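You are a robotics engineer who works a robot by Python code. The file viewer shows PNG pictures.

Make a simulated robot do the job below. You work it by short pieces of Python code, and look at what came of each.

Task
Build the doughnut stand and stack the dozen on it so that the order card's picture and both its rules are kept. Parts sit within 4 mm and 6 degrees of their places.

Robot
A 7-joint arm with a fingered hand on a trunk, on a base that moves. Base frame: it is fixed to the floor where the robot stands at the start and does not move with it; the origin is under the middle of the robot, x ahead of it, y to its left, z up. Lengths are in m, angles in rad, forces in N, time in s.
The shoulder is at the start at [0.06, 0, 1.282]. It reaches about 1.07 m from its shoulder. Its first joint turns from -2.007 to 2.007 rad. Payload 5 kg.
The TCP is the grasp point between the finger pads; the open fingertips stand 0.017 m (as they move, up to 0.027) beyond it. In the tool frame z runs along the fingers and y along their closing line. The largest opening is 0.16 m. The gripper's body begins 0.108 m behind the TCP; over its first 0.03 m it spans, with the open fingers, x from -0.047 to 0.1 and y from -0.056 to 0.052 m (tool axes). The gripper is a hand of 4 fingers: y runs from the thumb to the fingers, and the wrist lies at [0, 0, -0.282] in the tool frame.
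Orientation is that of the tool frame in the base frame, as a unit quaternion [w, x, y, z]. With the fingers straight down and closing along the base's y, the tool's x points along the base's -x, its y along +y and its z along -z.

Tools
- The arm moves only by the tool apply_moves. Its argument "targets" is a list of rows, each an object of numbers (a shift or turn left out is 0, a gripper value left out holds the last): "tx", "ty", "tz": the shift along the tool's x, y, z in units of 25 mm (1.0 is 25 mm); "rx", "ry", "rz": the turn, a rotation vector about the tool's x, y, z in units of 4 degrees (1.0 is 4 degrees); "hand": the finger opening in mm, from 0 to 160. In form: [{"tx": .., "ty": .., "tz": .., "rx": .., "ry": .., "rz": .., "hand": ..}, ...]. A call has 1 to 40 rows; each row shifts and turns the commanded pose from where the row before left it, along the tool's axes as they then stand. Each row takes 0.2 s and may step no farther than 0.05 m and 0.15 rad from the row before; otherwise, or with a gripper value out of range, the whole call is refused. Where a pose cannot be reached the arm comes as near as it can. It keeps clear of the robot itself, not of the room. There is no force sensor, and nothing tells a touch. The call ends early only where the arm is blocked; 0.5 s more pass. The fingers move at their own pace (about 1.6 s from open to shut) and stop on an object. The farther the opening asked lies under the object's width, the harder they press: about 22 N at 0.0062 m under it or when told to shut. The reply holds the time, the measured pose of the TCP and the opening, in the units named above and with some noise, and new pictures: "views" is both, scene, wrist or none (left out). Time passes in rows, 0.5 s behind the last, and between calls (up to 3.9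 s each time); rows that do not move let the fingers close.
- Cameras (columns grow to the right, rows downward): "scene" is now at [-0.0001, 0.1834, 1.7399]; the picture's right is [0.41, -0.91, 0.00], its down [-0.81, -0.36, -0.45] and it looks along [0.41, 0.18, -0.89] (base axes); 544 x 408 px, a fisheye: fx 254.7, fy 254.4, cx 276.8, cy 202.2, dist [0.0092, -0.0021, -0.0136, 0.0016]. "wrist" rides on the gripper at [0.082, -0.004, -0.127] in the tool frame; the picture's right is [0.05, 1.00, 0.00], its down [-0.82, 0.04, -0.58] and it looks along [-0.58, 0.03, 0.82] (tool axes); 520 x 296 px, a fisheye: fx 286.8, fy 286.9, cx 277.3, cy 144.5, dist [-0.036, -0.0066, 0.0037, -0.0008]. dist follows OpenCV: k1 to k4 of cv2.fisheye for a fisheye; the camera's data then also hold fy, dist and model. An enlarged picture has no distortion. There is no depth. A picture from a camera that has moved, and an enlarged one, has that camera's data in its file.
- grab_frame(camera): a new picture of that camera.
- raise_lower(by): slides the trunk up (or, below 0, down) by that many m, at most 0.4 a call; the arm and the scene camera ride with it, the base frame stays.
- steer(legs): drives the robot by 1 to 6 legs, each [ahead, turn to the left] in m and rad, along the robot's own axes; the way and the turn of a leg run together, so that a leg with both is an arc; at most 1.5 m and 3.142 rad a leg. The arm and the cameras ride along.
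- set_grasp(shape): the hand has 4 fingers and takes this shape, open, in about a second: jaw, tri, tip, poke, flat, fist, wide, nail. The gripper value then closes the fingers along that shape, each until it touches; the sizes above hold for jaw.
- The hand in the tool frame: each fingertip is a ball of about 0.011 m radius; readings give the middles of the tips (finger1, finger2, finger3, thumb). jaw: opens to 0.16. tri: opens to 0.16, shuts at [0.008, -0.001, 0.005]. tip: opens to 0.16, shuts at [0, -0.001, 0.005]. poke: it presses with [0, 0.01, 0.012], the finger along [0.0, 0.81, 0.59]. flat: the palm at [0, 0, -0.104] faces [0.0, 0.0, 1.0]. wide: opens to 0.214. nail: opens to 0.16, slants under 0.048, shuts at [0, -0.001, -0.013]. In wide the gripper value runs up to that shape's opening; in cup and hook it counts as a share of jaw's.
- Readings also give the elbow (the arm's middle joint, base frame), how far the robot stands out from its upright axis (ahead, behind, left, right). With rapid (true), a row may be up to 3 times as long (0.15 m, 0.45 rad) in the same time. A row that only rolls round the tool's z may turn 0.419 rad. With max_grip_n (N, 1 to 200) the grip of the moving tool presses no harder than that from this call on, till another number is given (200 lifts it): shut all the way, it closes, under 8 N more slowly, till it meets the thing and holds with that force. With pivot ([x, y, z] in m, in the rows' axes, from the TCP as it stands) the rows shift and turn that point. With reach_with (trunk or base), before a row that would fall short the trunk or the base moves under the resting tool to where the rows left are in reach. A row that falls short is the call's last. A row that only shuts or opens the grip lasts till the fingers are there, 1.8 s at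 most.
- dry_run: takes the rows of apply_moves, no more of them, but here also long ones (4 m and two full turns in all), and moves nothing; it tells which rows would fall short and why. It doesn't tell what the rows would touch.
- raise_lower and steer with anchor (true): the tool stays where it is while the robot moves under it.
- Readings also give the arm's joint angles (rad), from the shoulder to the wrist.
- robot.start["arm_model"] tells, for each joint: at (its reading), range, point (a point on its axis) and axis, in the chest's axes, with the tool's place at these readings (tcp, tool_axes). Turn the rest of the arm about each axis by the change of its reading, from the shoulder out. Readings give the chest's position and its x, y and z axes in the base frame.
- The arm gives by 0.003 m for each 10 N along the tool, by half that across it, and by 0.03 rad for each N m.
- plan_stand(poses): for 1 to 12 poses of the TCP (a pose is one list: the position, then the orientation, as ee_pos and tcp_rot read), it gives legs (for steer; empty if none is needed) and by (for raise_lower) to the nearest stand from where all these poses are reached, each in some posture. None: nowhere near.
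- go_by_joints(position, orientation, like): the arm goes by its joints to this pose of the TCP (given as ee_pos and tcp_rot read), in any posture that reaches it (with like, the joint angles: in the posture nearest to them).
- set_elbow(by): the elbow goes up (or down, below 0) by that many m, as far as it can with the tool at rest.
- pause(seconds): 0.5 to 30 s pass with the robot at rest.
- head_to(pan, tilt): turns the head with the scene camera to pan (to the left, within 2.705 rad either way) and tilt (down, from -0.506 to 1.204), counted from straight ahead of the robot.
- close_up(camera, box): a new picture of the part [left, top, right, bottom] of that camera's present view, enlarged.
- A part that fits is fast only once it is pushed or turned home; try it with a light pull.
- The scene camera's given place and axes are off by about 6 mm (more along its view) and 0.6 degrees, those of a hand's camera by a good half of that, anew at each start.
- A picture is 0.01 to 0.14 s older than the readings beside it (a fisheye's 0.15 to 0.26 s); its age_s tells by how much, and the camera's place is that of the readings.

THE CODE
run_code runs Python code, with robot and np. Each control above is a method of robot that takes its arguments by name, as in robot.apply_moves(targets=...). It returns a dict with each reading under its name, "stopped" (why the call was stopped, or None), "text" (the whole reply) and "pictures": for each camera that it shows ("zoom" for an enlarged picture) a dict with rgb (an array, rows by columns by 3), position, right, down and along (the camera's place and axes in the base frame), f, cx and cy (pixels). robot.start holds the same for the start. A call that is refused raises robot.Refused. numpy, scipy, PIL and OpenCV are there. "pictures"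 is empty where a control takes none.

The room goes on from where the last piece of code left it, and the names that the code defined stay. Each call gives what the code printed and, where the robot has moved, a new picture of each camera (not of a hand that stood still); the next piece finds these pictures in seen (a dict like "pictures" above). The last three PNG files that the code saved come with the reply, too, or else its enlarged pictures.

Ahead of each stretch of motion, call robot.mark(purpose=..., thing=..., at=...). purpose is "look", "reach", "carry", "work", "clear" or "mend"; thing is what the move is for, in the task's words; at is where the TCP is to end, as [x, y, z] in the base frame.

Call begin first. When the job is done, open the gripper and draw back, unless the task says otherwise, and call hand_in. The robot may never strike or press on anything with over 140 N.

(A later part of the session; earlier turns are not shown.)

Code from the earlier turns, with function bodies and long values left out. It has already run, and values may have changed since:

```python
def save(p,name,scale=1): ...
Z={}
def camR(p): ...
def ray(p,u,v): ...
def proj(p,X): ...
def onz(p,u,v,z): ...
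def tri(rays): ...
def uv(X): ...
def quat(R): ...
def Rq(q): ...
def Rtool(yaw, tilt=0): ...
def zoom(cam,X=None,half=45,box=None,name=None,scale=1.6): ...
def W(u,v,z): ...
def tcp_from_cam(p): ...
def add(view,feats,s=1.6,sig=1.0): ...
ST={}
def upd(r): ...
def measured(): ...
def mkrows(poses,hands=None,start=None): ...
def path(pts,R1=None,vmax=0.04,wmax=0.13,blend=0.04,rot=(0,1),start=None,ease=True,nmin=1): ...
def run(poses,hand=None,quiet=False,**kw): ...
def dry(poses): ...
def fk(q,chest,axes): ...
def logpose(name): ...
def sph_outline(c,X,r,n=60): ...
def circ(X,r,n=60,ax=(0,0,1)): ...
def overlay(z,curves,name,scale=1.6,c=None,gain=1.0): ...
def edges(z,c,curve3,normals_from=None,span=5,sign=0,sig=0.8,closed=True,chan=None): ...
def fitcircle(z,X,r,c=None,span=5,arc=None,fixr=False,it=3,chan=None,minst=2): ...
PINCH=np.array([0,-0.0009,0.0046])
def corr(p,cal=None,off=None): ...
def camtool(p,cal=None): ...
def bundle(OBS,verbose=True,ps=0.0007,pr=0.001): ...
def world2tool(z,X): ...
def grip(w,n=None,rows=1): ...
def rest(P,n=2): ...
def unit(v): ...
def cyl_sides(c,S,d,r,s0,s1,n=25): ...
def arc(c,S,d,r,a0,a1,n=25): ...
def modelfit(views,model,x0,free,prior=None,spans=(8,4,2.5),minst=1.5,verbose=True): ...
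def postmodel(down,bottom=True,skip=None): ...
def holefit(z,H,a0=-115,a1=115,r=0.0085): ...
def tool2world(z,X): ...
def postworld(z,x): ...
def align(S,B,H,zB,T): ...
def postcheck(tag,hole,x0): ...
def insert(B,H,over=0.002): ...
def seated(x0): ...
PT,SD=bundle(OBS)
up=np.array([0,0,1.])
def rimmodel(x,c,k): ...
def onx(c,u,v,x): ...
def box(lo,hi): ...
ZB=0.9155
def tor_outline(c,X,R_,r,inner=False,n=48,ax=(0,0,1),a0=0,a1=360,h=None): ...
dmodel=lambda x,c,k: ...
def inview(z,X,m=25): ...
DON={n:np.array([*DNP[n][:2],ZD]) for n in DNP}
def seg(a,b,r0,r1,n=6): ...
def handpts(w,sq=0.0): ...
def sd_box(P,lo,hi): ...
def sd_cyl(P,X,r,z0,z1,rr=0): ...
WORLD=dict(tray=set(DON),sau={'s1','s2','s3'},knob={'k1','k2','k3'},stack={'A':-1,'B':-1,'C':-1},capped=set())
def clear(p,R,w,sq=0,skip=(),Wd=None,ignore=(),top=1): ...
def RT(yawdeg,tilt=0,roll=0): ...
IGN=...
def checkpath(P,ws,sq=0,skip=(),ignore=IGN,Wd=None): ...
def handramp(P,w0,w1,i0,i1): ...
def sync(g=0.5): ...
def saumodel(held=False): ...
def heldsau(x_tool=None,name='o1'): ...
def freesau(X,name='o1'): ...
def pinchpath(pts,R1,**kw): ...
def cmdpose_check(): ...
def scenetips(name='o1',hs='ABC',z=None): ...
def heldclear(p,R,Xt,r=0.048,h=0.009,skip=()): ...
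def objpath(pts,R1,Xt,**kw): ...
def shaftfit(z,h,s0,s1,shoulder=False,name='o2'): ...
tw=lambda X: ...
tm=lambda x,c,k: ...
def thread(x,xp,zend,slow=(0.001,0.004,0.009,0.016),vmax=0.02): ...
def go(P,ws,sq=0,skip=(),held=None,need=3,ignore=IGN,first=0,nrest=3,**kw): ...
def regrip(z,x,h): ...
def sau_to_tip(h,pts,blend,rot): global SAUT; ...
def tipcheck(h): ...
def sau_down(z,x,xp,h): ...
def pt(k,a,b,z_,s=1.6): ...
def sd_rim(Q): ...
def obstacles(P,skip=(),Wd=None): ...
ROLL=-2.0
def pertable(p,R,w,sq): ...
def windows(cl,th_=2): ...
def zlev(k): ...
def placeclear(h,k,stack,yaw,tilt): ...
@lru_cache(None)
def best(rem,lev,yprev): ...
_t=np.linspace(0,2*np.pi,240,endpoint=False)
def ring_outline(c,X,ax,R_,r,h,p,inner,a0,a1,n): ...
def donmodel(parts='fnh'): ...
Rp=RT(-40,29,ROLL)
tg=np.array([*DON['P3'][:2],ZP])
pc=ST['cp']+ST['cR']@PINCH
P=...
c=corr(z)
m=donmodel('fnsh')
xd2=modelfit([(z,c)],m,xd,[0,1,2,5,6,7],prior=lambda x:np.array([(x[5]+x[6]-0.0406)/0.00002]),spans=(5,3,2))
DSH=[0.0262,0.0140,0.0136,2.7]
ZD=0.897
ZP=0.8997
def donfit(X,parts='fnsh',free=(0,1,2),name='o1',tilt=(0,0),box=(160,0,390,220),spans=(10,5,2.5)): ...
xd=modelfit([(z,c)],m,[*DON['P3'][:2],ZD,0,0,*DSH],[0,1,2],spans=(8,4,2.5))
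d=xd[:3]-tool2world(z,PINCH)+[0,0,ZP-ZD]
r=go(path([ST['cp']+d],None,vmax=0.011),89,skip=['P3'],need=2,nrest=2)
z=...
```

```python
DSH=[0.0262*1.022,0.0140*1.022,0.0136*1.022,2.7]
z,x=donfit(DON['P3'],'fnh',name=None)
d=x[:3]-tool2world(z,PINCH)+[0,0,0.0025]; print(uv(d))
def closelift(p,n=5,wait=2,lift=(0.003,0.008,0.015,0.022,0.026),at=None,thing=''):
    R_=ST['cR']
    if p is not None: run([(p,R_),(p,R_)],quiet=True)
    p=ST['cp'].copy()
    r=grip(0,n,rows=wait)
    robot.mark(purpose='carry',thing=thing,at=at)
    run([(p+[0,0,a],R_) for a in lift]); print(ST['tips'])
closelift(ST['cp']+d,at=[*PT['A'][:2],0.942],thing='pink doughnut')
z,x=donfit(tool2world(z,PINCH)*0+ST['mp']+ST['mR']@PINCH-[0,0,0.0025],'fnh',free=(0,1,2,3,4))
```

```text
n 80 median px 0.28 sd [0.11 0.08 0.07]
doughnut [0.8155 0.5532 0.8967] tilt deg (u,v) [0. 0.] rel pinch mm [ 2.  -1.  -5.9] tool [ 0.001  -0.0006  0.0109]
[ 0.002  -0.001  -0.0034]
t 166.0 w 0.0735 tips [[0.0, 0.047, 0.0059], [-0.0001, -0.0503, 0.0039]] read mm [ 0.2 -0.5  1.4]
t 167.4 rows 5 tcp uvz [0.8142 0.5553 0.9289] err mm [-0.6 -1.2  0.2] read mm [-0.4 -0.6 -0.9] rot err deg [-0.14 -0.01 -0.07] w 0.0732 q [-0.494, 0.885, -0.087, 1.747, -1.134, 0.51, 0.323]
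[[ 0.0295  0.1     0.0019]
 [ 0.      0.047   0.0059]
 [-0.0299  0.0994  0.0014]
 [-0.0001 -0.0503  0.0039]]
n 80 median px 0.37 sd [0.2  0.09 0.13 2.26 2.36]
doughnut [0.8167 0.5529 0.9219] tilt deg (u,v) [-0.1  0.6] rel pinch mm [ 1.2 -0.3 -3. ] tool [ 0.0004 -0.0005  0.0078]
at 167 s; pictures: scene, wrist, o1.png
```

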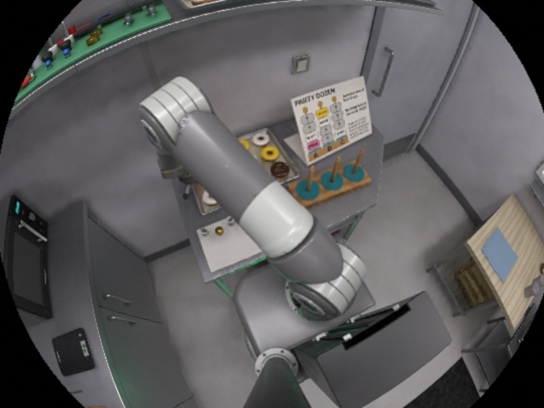

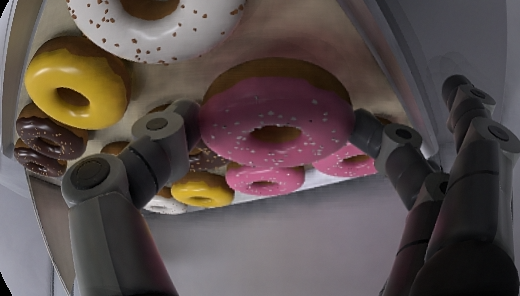

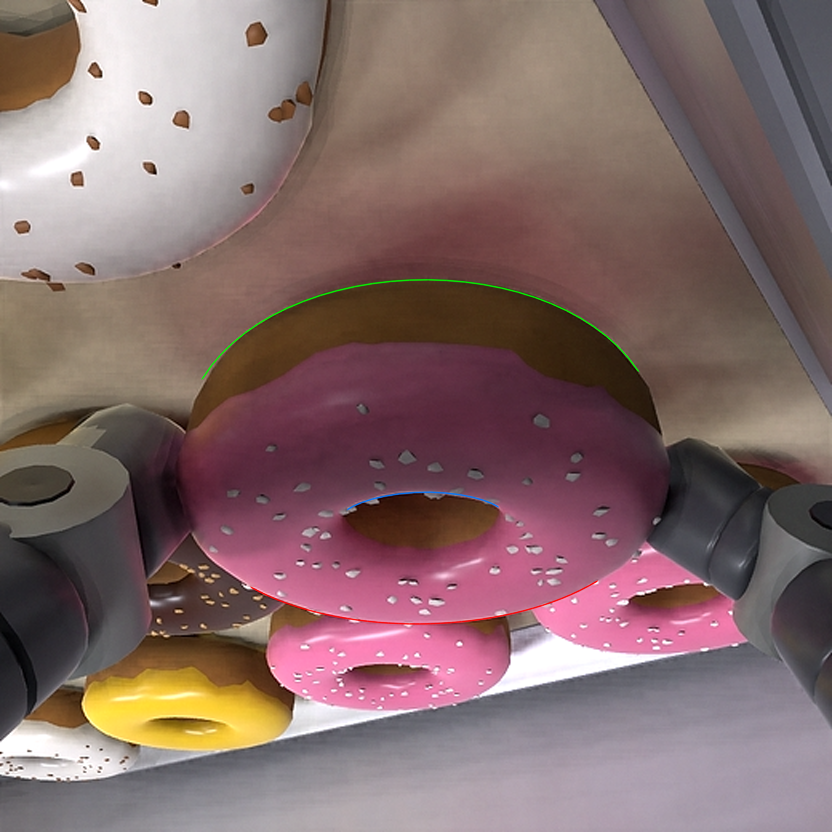

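```python
TIP=scenetips(name=None)
DT=world2tool(z,x[:3]); WORLD['tray'].discard('P3'); sync()
def don_to_tip(h,R1,pts,blend,rot,zend=1.074,vmax=0.042):
    top=np.array([TIP[h][0],TIP[h][1],0])-W(0.0005,0.0009,0)
    P=objpath(pts+[top+[0,0,1.13],top+[0,0,zend+0.012]],R1,DT,vmax=vmax,wmax=0.145,blend=blend,rot=rot)
    P+=[(P[-1][0]-[0,0,a],R1) for a in (0.007,0.012)]
    return go(P,81,sq=1.15,held=(DT+R1.T@[0,0,0.014],0.041,0.028),need=4,first=0,nrest=2)
def dontip(h,s0=0.03,s1=0.06,name='o1',parts='fnh',box=[225,0,325,100]):
    z,x=donfit(ST['mp']+ST['mR']@DT,parts,free=(0,1,2,3,4),name=name)
    zp=zoom('wrist',box=box); xp=shaftfit(zp,h,s0,s1,False,name='o2')
    print('shaft-doughnut mm',(1000*uv(xp-x[:3])).round(1)); return z,x,xp
Ra=RT(-50,29,ROLL)
r=don_to_tip('A',Ra,[W(0.80,0.54,1.02),W(0.66,0.33,1.135)],[0.05,0.1,0.035],(0.1,0.8))
if r: z,x,xp=dontip('A')
```

```text
A top-map mm [ 1.4 -0.8] foot-map mm [ 5.8 -3. ]
B top-map mm [1.1 1. ] foot-map mm [ 4.6 -3.2]
C top-map mm [0.3 0.5] foot-map mm [ 3.8 -4.4]
rows 20 least room [((16.9, 'spare', 'rim'), 0), ((25.8, 'spare', 'rim'), 1), ((35.5, 'finger', 'postA'), 19)]
held room [((7.9, 'postA'), 19), ((9.5, 'postA'), 18), ((9.6, 'W3'), 0)]
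t 172.0 rows 22 tcp uvz [0.5773 0.2099 1.0805] err mm [ 1.   0.8 -0.5] read mm [1.1 0.8 0.3] rot err deg [-0.08 -0.21  0.03] w 0.0731 q [-0.052, 0.152, -0.417, 2.538, -1.644, 0.168, 0.452]
n 80 median px 0.41 sd [0.21 0.12 0.13 2.26 2.45]
doughnut [0.579  0.2075 1.0738] tilt deg (u,v) [-0.3  0.1] rel pinch mm [ 0.7 -0.2 -2.6] tool [ 0.0007 -0.0006  0.0072]
n 80 median px 0.26 sd [0.16 0.09]
shaft-doughnut mm [  0.6  -1.4 -18.3]
at 172 s; pictures: scene, wrist, o1.png, o2.png
```

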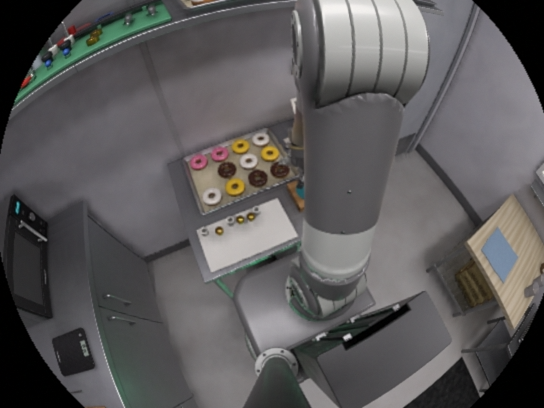

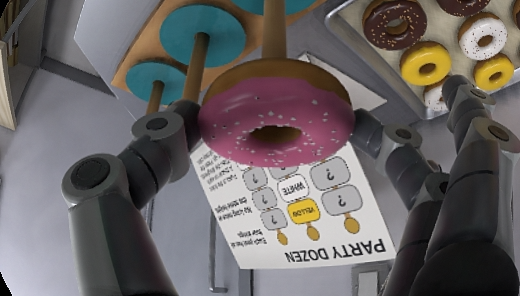

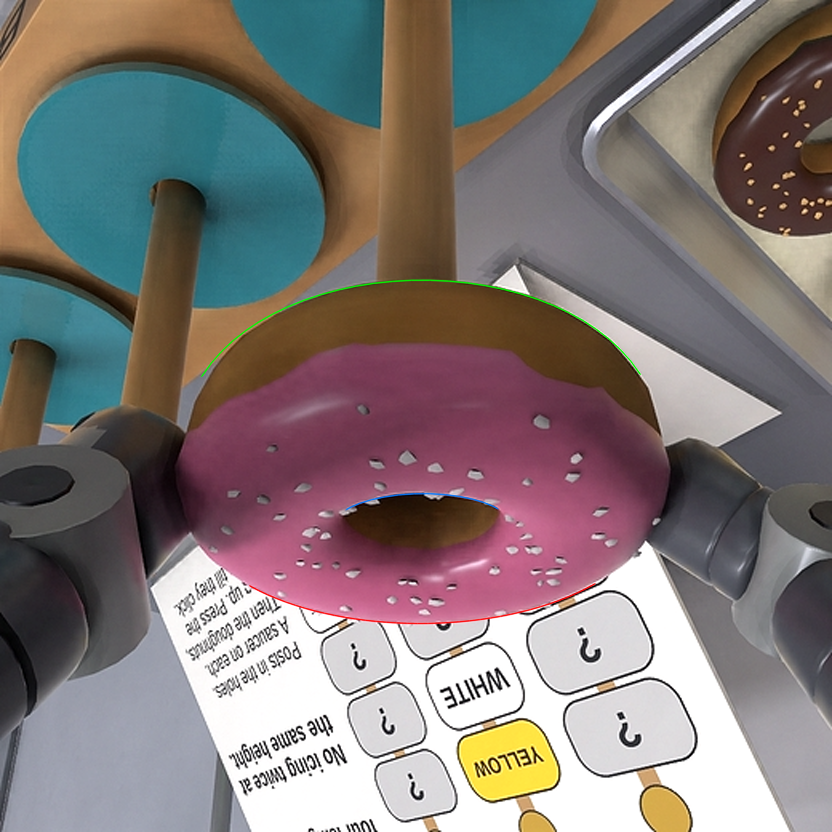

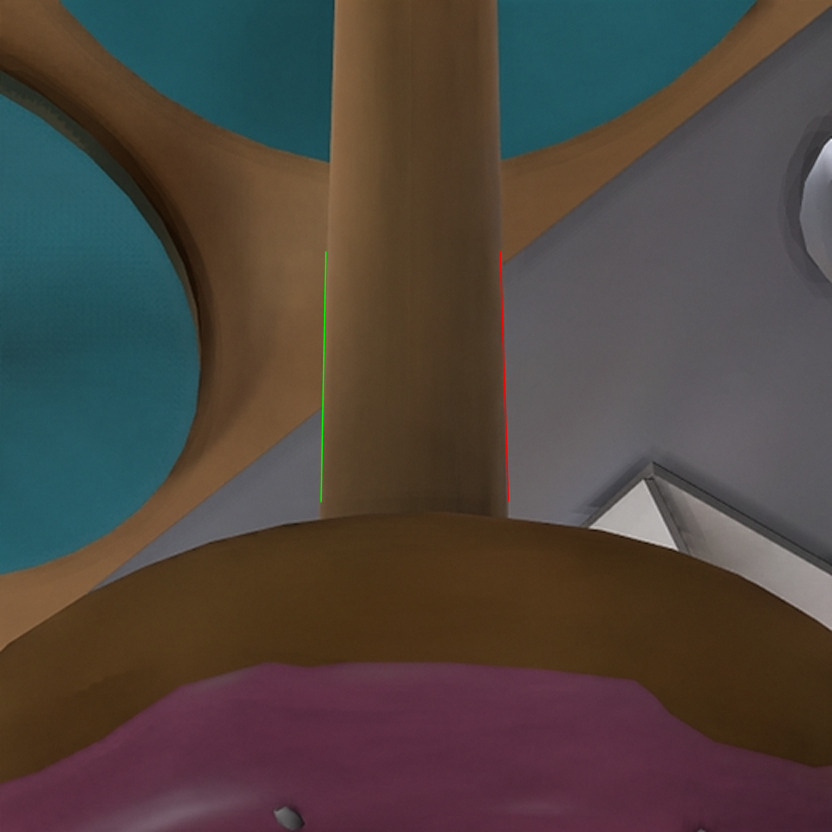

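```python
import inspect
P=thread(x,x+np.r_[0.7*(xp-x[:3])[:2],0,0,0,0,0,0,0][:len(x)] if False else np.array([*(x[:2]+0.7*(xp[:2]-x[:2])),xp[2]]),0.9375)
print(len(P),uv(P[-1][0]+P[-1][1]@PINCH))
c_=sorted([(clear(p,R,0.081,1.15,(),None,IGN+[('finger','sauA'),('thumb','sauA')],top=3),i) for i,(p,R) in enumerate(P)]); print(c_[:3])
print(robot.dry_run(targets=mkrows(P))['text'])
```

```text
13 [0.5776 0.2058 0.9407]
[([(9.5, 'body', 'postA'), (14.2, 'spare', 'board'), (23.8, 'thumb', 'sauB')], 12), ([(10.9, 'body', 'postA'), (16.2, 'spare', 'board'), (25.2, 'thumb', 'sauB')], 11), ([(12.3, 'body', 'postA'), (21.8, 'spare', 'board'), (29.4, 'thumb', 'sauB')], 10)]
every row is in reach
fingertips at the last pose, as now bent (base frame): [[0.523, 0.467, 0.932], [0.519, 0.406, 0.941], [0.567, 0.438, 0.961], [0.466, 0.325, 0.94]]
at 172 s; pictures: scene, wrist
```

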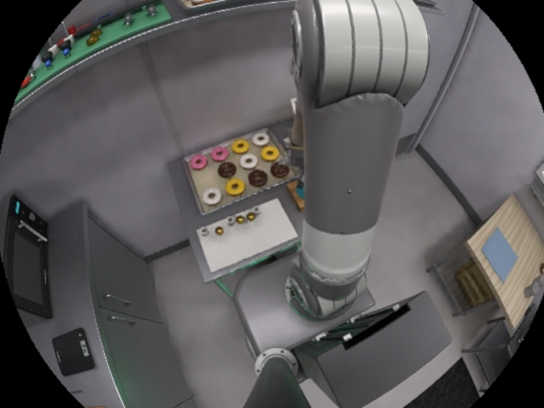

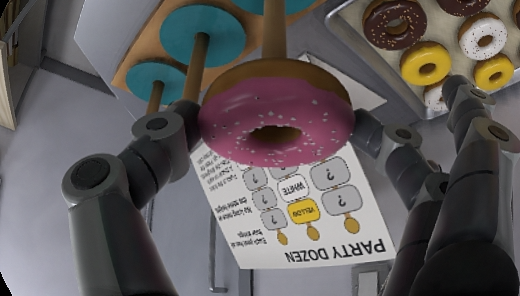

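```python
robot.mark(purpose='carry',thing='pink doughnut onto post A',at=[float(a) for a in P[-1][0]])
r=go(P,81,sq=1.15,ignore=IGN+[('finger','sauA'),('thumb','sauA')],nrest=1)
print(ST['tips'])
z,x=donfit(ST['mp']+ST['mR']@DT,'fnh',free=(0,1,2,3,4))
```

```text
rows 13 least room [((9.5, 'body', 'postA'), 12), ((10.9, 'body', 'postA'), 11), ((12.3, 'body', 'postA'), 10)]
t 175.0 rows 14 tcp uvz [0.5769 0.2084 0.9441] err mm [ 0.2  0.3 -0.6] read mm [-2.   1.  -0.2] rot err deg [-0.1  -0.21  0.1 ] w 0.073 q [0.478, 0.597, 0.12, 2.508, -2.751, 0.586, 1.325]
[[ 0.0295  0.1     0.0019]
 [ 0.      0.047   0.0059]
 [-0.0299  0.0994  0.0014]
 [-0.0001 -0.0503  0.0039]]
n 71 median px 0.48 sd [0.2  0.12 0.12 2.47 2.14]
doughnut [0.5801 0.2044 0.9365] tilt deg (u,v) [-0.5  0.6] rel pinch mm [ 2.3 -1.8 -3.5] tool [-0.0008 -0.0004  0.0091]
at 175 s; pictures: scene, wrist, o1.png
```

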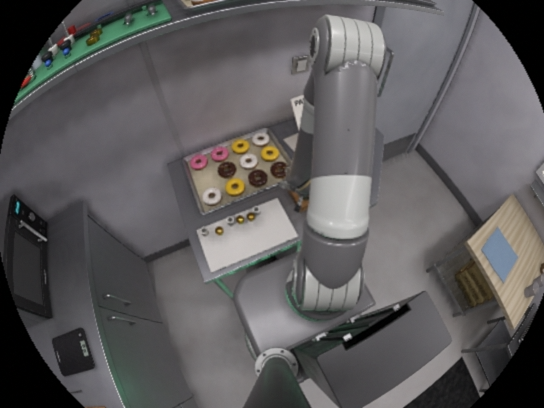

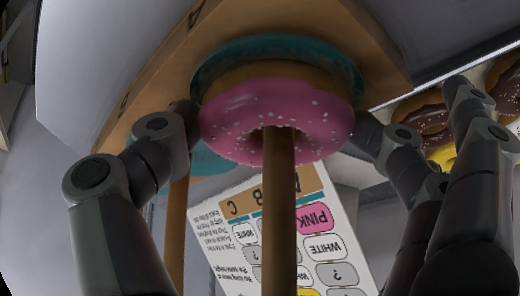

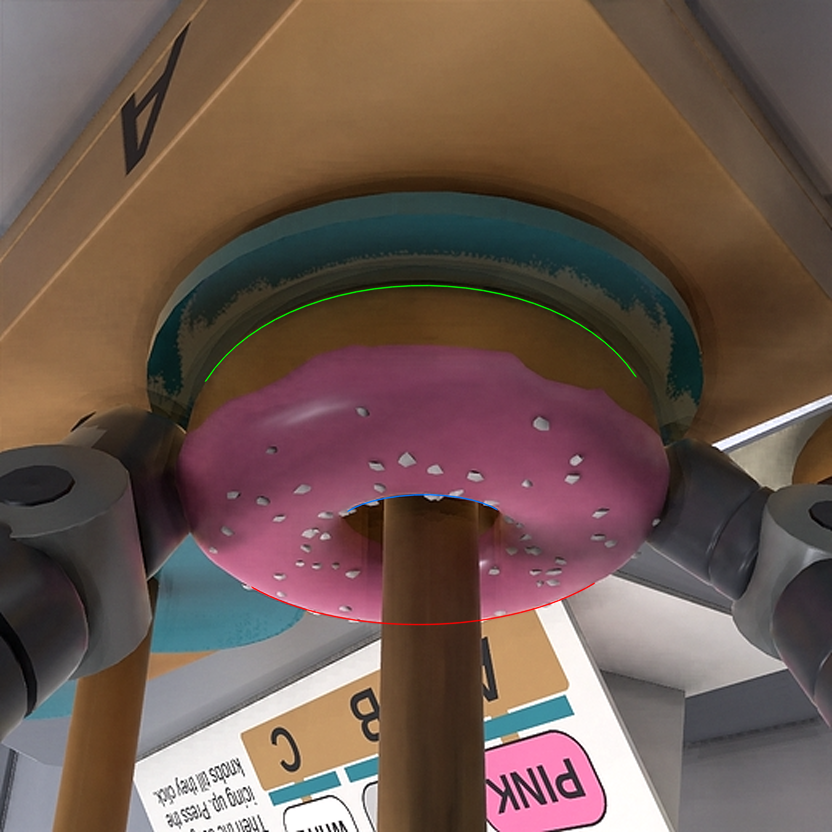

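```python
c=corr(z)
def m(xx,c,k): return cyl_sides(c,xx[:3],up,0.008,0.03,0.075,40)
zs=zoom('wrist',box=[200,110,360,296]); cs=corr(zs)
xs=modelfit([(zs,cs)],m,[*PT['A'][:2],0.9365],[0,1],spans=(14,6,2.5)); print(uv(xs[:3]),(1000*uv(xs[:3]-x[:3])).round(1))
overlay(zs,m(xs,cs,0),'o2',scale=1.6,gain=1.5)
def m2(xx,c,k): return [arc(c,xx[:3],up,xx[3],-80,80,40)]
for zz,r0 in ((ZB+0.0002,0.048),):
    xs2=modelfit([(z,c)],m2,[*PT['A'][:2],zz,r0],[0,1],spans=(14,6,2.5)); print(uv(xs2[:3]),(1000*uv(xs2[:3]-x[:3])).round(1))
overlay(z,m2(xs2,c,0),'o1',scale=1.6,gain=1.5)
```

```text
n 80 median px 0.62 sd [0.28 0.15]
[0.579  0.207  0.9365] [-1.1  2.6 -0. ]
n 39 median px 1.06 sd [0.06 0.07]
[0.579  0.2057 0.9157] [ -1.1   1.4 -20.8]
at 175 s; pictures: o2.png, o1.png
```

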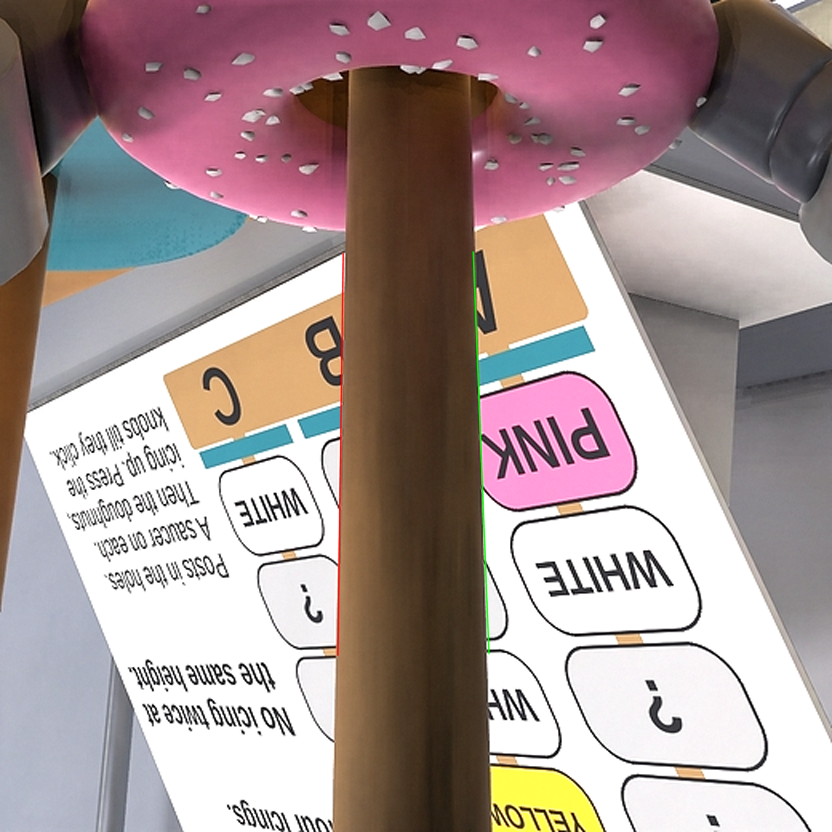

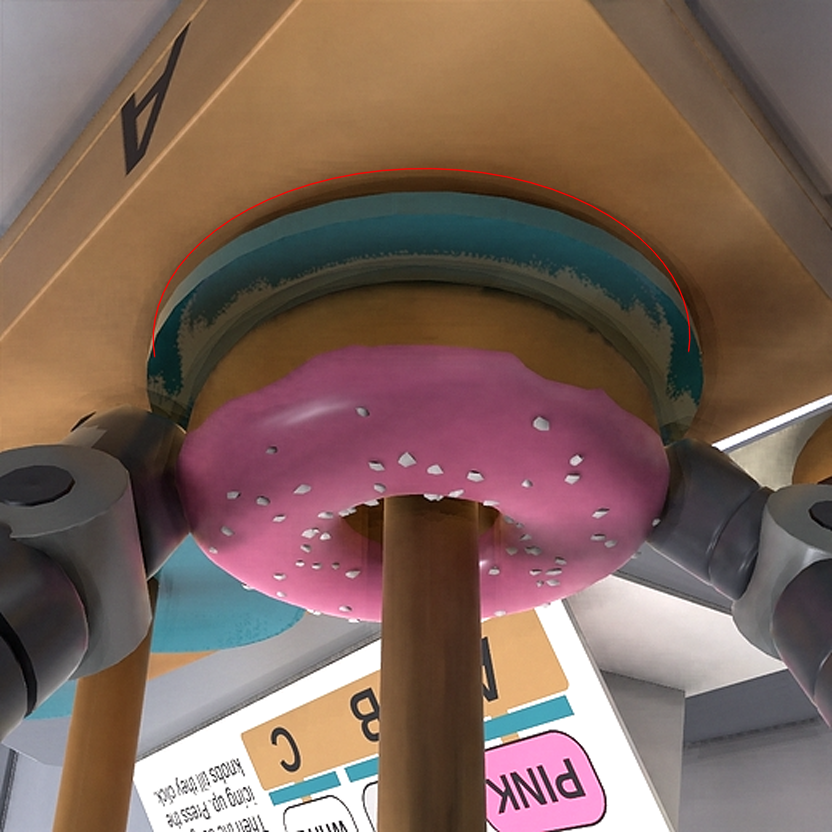

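```python
p=ST['cp']+W(-0.0009,0.0022,-0.001)
r=run([(p,ST['cR']),(p,ST['cR'])])
robot.mark(purpose='clear',thing='pink doughnut on post A',at=[float(a) for a in p+[0,0,0.18]])
grip(92,rows=1)
WORLD['stack']['A']=1
z,x=donfit(np.array([*PT['A'][:2],0.9355]),'fnh',free=(0,1,2,3,4))
zs=zoom('wrist',box=[200,110,360,296]); cs=corr(zs)
xs=modelfit([(zs,cs)],m,[*PT['A'][:2],0.9365],[0,1],spans=(14,6,2.5)); print(uv(xs[:3]),(1000*uv(xs[:3]-x[:3])).round(1))
R1=RT(38,29,ROLL); pin=ST['cp']+ST['cR']@PINCH
D=np.array([*DON['C2'][:2],ZP])
P=pinchpath([[pin[0],pin[1],1.14],D+[0,0,0.19],D+[0,0,0.035]],R1,vmax=0.045,wmax=0.145,blend=[0.07,0.1],rot=(0.25,0.85))
c_=sorted([(clear(p,R,0.090,0,(),None,IGN),i) for i,(p,R) in enumerate(P)]); print(len(P),c_[:6])
print(robot.dry_run(targets=mkrows(P[:40]))['text'])
```

```text
t 175.5 rows 2 tcp uvz [0.5764 0.2095 0.9461] err mm [ 0.6 -0.7  2.4] read mm [0.  0.2 1.8] rot err deg [ 0.02 -0.23  0.03] w 0.073 q [0.473, 0.597, 0.122, 2.51, -2.747, 0.592, 1.325]
t 177.0 w 0.0925 tips [[0.0001, 0.0557, 0.006], [-0.0004, -0.0594, 0.0043]] read mm [1.4 0.3 0.5]
n 68 median px 0.53 sd [0.22 0.13 0.19 4.3  3.72]
doughnut [0.577  0.2079 0.9388] tilt deg (u,v) [-2.7  3.6] rel pinch mm [-0.2  0.1 -2.7] tool [ 0.0015 -0.0011  0.0068]
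n 80 median px 0.37 sd [0.23 0.13]
[0.579  0.2062 0.9365] [ 2.  -1.7 -2.3]
24 [((3.3, 'finger', 'stackA'), 0), ((4.4, 'finger', 'stackA'), 1), ((9.5, 'thumb', 'stackA'), 2), ((18.5, 'thumb', 'C2'), 23), ((20.3, 'thumb', 'C2'), 22), ((20.5, 'thumb', 'stackA'), 3)]
every row is in reach
fingertips at the last pose, as now bent (base frame): [[0.47, 0.594, 0.94], [0.546, 0.586, 0.935], [0.501, 0.636, 0.969], [0.641, 0.521, 0.934]]
at 177 s; pictures: scene, wrist, o1.png
```

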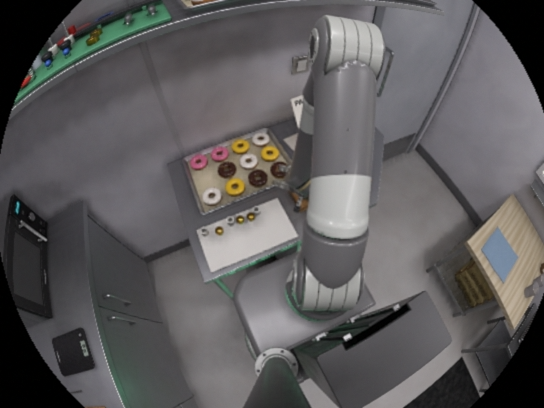

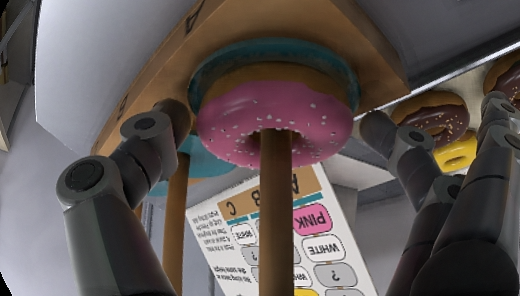

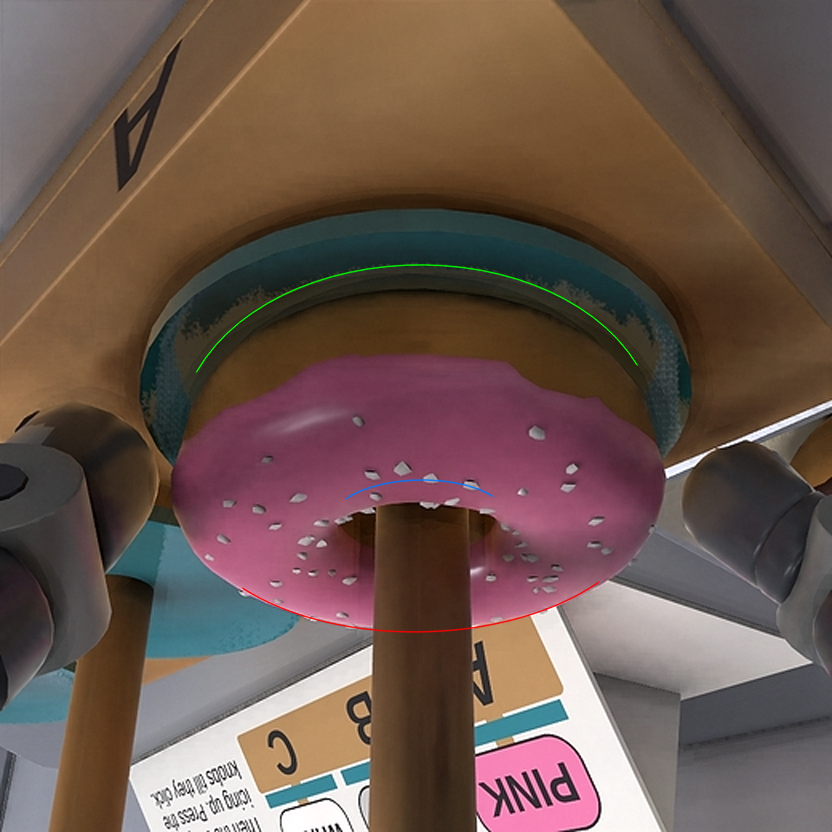

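```python
z,x=donfit(W(0.5795,0.206,0.935),'fnh',free=(0,1,2),spans=(14,6,2.5)); print((1000*uv(xs[:3]-x[:3])).round(1))
```

```text
n 71 median px 0.51 sd [0.17 0.1  0.09]
doughnut [0.5773 0.2068 0.9402] tilt deg (u,v) [0. 0.] rel pinch mm [ 0.1 -1.  -1.2] tool [-0.0001 -0.0015  0.0061]
[ 1.7 -0.6 -3.7]
at 177 s; pictures: o1.png
```

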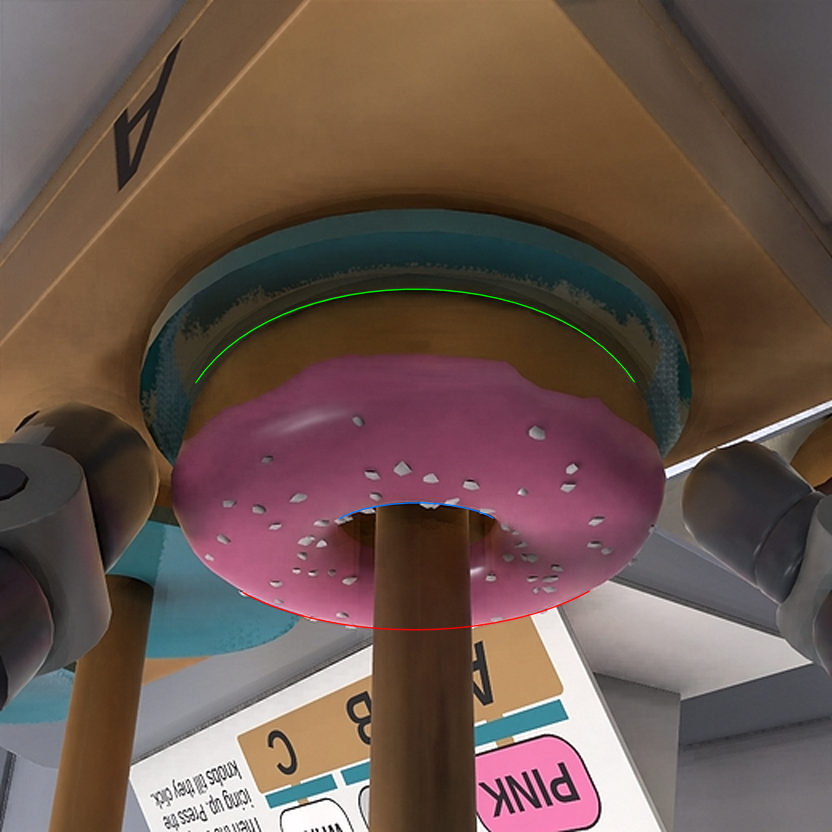

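```python
robot.mark(purpose='reach',thing='chocolate doughnut',at=[float(a) for a in D])
r=go(P,handramp(P,92,89,8,12) if False else 92,need=3,nrest=2)
z,x=donfit(np.array([*DON['C2'][:2],ZD]),'fnsh',free=(0,1,2),box=(140,0,410,230)); print((1000*uv(x[:3]-DON['C2'])).round(1))
```

```text
rows 24 least room [((4.3, 'finger', 'stackA'), 0), ((5.3, 'finger', 'stackA'), 1), ((10.3, 'thumb', 'stackA'), 2)]
t 183.4 rows 26 tcp uvz [0.7264 0.3536 0.9386] err mm [-0.3 -0.4 -0.1] read mm [ 0.8 -1.3 -0.3] rot err deg [ 0.08  0.07 -0.16] w 0.0926 q [0.916, 0.887, 0.677, 2.072, -0.253, 0.155, -2.588]
n 104 median px 0.5 sd [0.07 0.14 0.12]
doughnut [0.7297 0.3556 0.8956] tilt deg (u,v) [0. 0.] rel pinch mm [  1.    1.2 -39. ] tool [ 0.0175 -0.0017  0.0395]
[ 0.7  0.7 -1.9]
at 183 s; pictures: scene, wrist, o1.png
```

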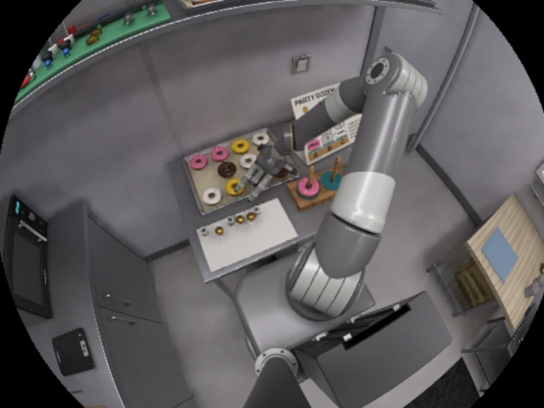

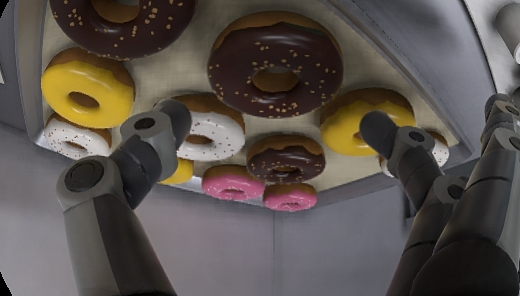

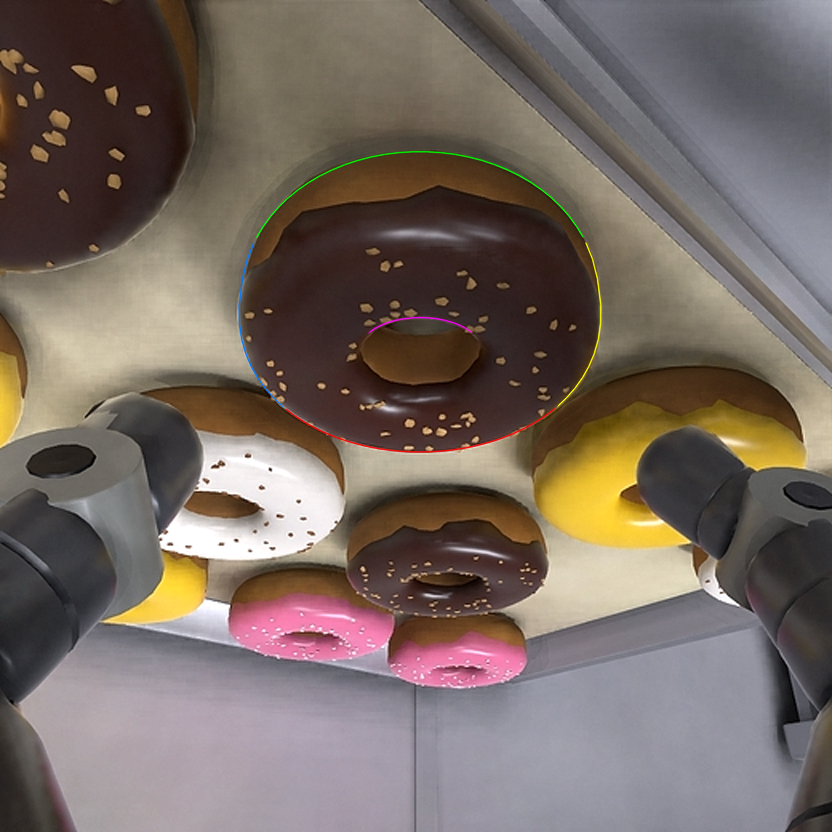

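```python
for y in range(-170,11,10):
    R_=RT(y,29,ROLL); out=[]
    for zz in (0.9405,0.98,1.02):
        p_=np.array([*PT['B'][:2],zz])-R_@PINCH
        out.append(min(clear(p_,R_,0.081,1.15,(),None,IGN+[('finger','sauB'),('thumb','sauB')]),clear(p_,R_,0.092,0,(),None,IGN+[('finger','sauB'),('thumb','sauB')])))
    wr=np.array([*PT['B'][:2],1.13])+R_@[0,0,-0.282]
    print(y,min(out),np.linalg.norm(wr-W(0.197,0.42,1.283)).round(3))
```

```text
-170 (-8.3, 'spare', 'sauC') 0.593
-160 (-2.9, 'spare', 'postC') 0.576
-150 (7.0, 'thumb', 'stackA') 0.556
-140 (10.8, 'body', 'postB') 0.535
-130 (0.2, 'body', 'postA') 0.512
-120 (-15.7, 'body', 'postA') 0.489
-110 (-17.4, 'body', 'postA') 0.466
-100 (-15.5, 'body', 'postA') 0.443
-90 (-15.5, 'body', 'postA') 0.422
-80 (-17.0, 'body', 'postA') 0.403
-70 (-14.8, 'body', 'postA') 0.388
-60 (0.5, 'spare', 'postA') 0.377
-50 (-6.3, 'spare', 'stackA') 0.372
-40 (-19.4, 'spare', 'stackA') 0.372
-30 (-28.1, 'spare', 'stackA') 0.377
-20 (-28.1, 'spare', 'stackA') 0.387
-10 (-28.1, 'spare', 'stackA') 0.402
0 (-18.9, 'spare', 'stackA') 0.42
10 (-8.1, 'spare', 'postA') 0.441
at 183 s; pictures: none, as the robot has not moved
```

```python
def descend(x,n,w=88.5,k=0.75,need=2):
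    global R_
    R_=ST['cR']; pin=ST['cp']+R_@PINCH
    e=x[:3]-tool2world(z,PINCH)
    tgt=np.array([pin[0]+k*e[0]+(1-k)*(DON[n][0]-pin[0]),pin[1]+k*e[1]+(1-k)*(DON[n][1]-pin[1]),ZP])
    h=pin[2]-ZP
    P=[(np.array([tgt[0],tgt[1],ZP+h*f])-R_@PINCH,R_) for f in (0.88,0.62,0.32,0.1,0.0)]
    robot.mark(purpose='reach',thing=NAME[n[0]]+' doughnut',at=[float(a) for a in P[-1][0]])
    return go(P,w,need=need,nrest=0)
NAME={'P':'pink','W':'white','Y':'yellow','C':'chocolate'}
r=descend(x,'C2')
if r is not None:
    closelift(None,5,at=[float(a) for a in PT['B'][:2]]+[0.945],thing='chocolate doughnut onto post B')
    WORLD['tray'].discard('C2')
    z,x=donfit(ST['mp']+ST['mR']@np.array([0.0004,-0.0005,0.0078]),'fnh',free=(0,1,2,3,4))
```

```text
rows 5 least room [((2.9, 'thumb', 'C2'), 3), ((2.9, 'thumb', 'C2'), 4), ((4.2, 'thumb', 'C2'), 2)]
t 184.7 rows 5 tcp uvz [0.7287 0.355  0.9049] err mm [1.2 0.1 1.1] read mm [-0.8  0.3  1.7] rot err deg [ 0.03 -0.04 -0.08] w 0.0884 q [0.88, 0.962, 0.63, 2.044, -0.269, 0.094, -2.574]
t 186.2 w 0.075 tips [[-0.0002, 0.0474, 0.0057], [0.0003, -0.0512, 0.0043]] read mm [-1.1  0.4  1.7]
t 187.7 rows 5 tcp uvz [0.7274 0.3553 0.9288] err mm [-0.1  0.3 -0.9] read mm [-0.6  1.7 -1. ] rot err deg [ 0.09  0.11 -0.08] w 0.075 q [0.902, 0.908, 0.663, 2.066, -0.271, 0.134, -2.566]
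[[ 0.0301  0.102   0.0008]
 [-0.0002  0.0474  0.0057]
 [-0.0299  0.1     0.0018]
 [ 0.0003 -0.0512  0.0043]]
n 80 median px 0.45 sd [0.11 0.23 0.17 2.86 3.04]
doughnut [0.7285 0.3559 0.9206] tilt deg (u,v) [ 0.2 -1. ] rel pinch mm [-1.1 -0.2 -4.1] tool [ 0.0029 -0.0005  0.0078]
at 188 s; pictures: scene, wrist, o1.png
```

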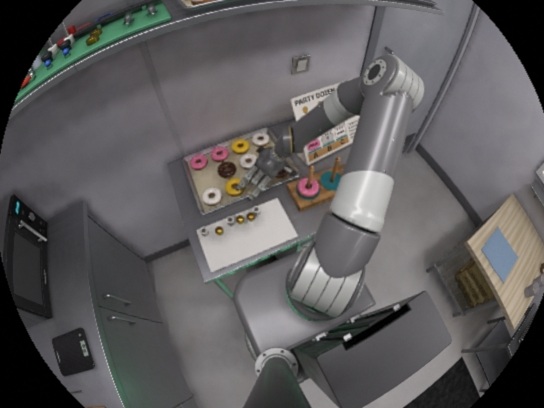

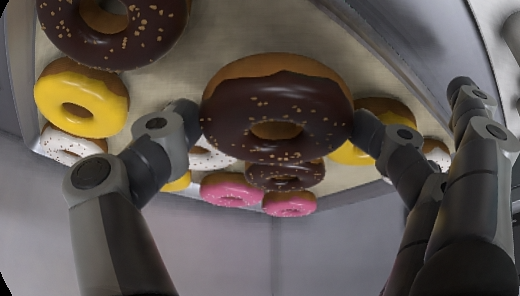

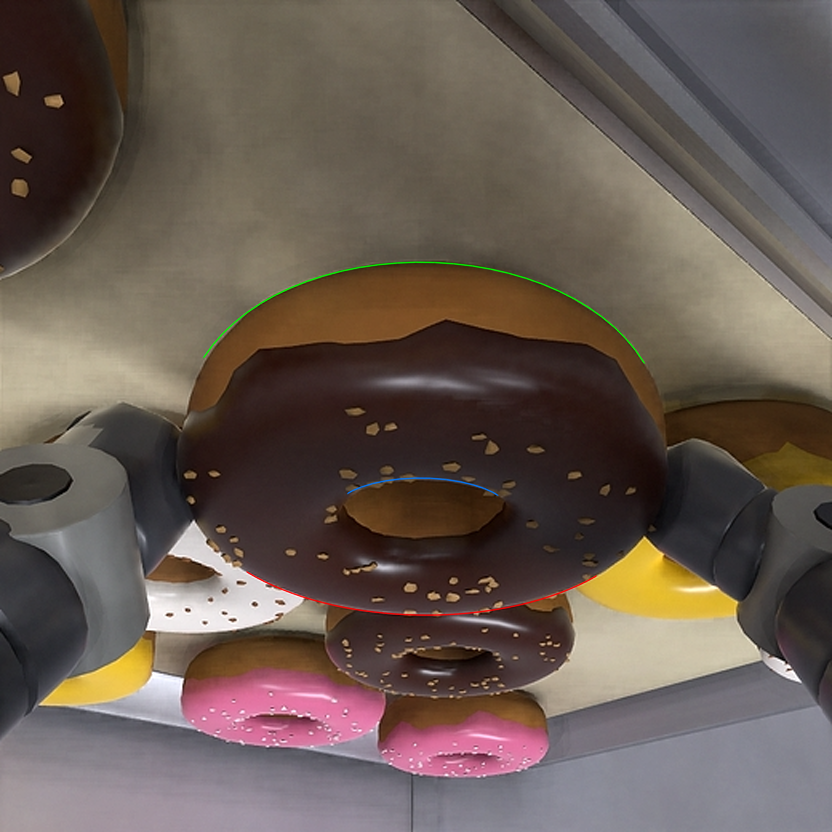

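```python
DT=world2tool(z,x[:3]); Rb=RT(-141,29,ROLL)
C0=ST['cp']+ST['cR']@DT
r=don_to_tip('B',Rb,[[*(C0[:2]+W(-0.02,-0.02,0)[:2]),1.14]],[0.12,0.035],(0.06,0.86))
if r is not None: z,x,xp=dontip('B')
```

```text
rows 38 least room [((11.2, 'spare', 'rim'), 0), ((13.6, 'spare', 'rim'), 1), ((17.7, 'spare', 'rim'), 2)]
held room [((9.0, 'postB'), 37), ((10.8, 'postB'), 36), ((11.7, 'postB'), 35)]
t 196.6 rows 40 tcp uvz [0.5787 0.0995 1.084 ] err mm [2.8 0.7 1.8] read mm [2.4 1.1 0.4] rot err deg [-0.29  0.01 -0.11] w 0.0744 q [-0.478, 1.084, -1.304, 1.855, 0.276, 1.222, -0.476]
n 80 median px 0.28 sd [0.09 0.14 0.1  2.14 2.06]
doughnut [0.5779 0.0991 1.0751] tilt deg (u,v) [0.2 1.6] rel pinch mm [ 1.4  0.5 -4.9] tool [ 0.0036 -0.0006  0.0082]
n 75 median px 0.06 sd [0.07 0.12]
shaft-doughnut mm [ -3.   -2.2 -19.6]
at 197 s; pictures: scene, wrist, o1.png, o2.png
```

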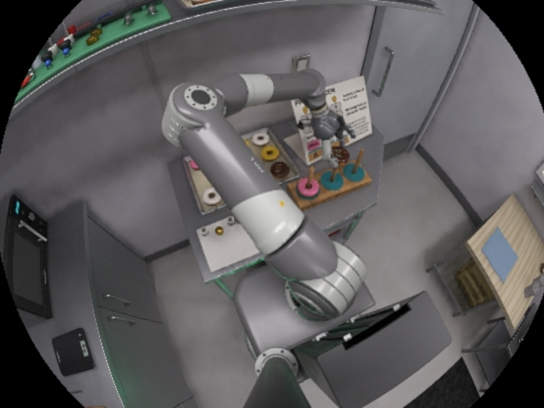

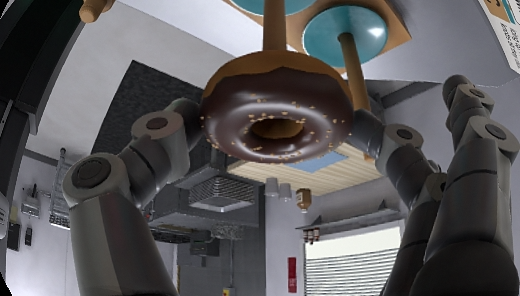

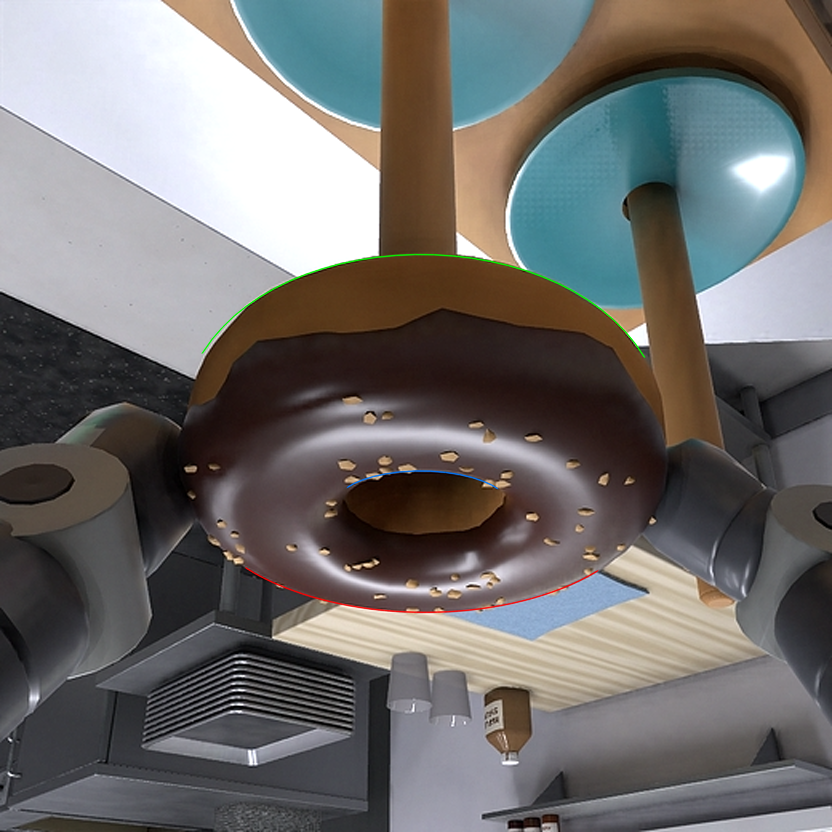

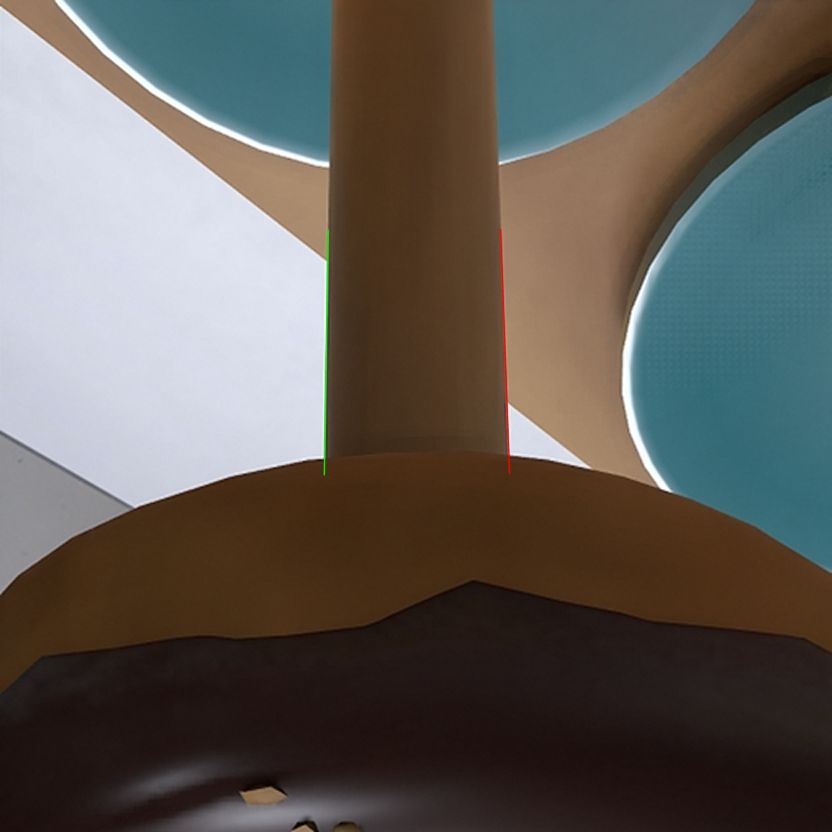

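```python
z,x,xp=dontip('B')
print(uv(tool2world(z,np.zeros(3))-ST['cp'])*1000)
P=thread(x,xp,0.939)
print(sorted([(clear(p,R,0.081,1.15,(),None,IGN+[('finger','sauB'),('thumb','sauB')],top=3),i) for i,(p,R) in enumerate(P)])[:2])
print(robot.dry_run(targets=mkrows(P))['text']); print(r['text'])
```

```text
n 80 median px 0.28 sd [0.09 0.14 0.1  2.14 2.06]
doughnut [0.5779 0.0991 1.0751] tilt deg (u,v) [0.2 1.6] rel pinch mm [ 1.4  0.5 -4.9] tool [ 0.0036 -0.0006  0.0082]
n 75 median px 0.06 sd [0.07 0.12]
shaft-doughnut mm [ -3.   -2.2 -19.6]
[2.7701 0.6842 1.824 ]
[([(7.6, 'body', 'postB'), (13.1, 'spare', 'board'), (15.3, 'body', 'postA')], 12), ([(8.3, 'body', 'postB'), (15.3, 'spare', 'board'), (15.7, 'body', 'postA')], 11)]
every row is in reach
fingertips at the last pose, as now bent (base frame): [[0.62, 0.228, 0.933], [0.559, 0.233, 0.943], [0.589, 0.185, 0.962], [0.477, 0.287, 0.941]]
time_s: 196.6
ee_pos: [0.5238, 0.2648, 1.0826]
tcp_rot: [0.134, 0.852, 0.46, -0.212]
grip_width: 0.0744
shape: tip
fingertips: [[0.0296, 0.1011, 0.0017], [-0.0002, 0.0474, 0.0057], [-0.0299, 0.1, 0.0018], [0.0003, -0.0512, 0.0043]]
joint angles: [-0.478, 1.084, -1.304, 1.855, 0.276, 1.222, -0.476]
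elbow: [0.3417, 0.6691, 1.4525]
joints allow a turn about the tool's z of: [3.665, -3.316]
trunk travel left (down, up): [-0.891, 0.099]
robot x, y, heading: [0.0088, 0.441, 0.274]
stands out: [0.609, 0.302, 0.345, 0.422]
chest position: [0.0078, 0.4423, 1.2813]
chest axes: [[0.9623, 0.2721, 0.0], [-0.2721, 0.9623, 0.0001], [0.0, -0.0001, 1.0]]
head pan, tilt: [-0.421, 1.031]
at 197 s; pictures: scene, wrist, o1.png, o2.png
```

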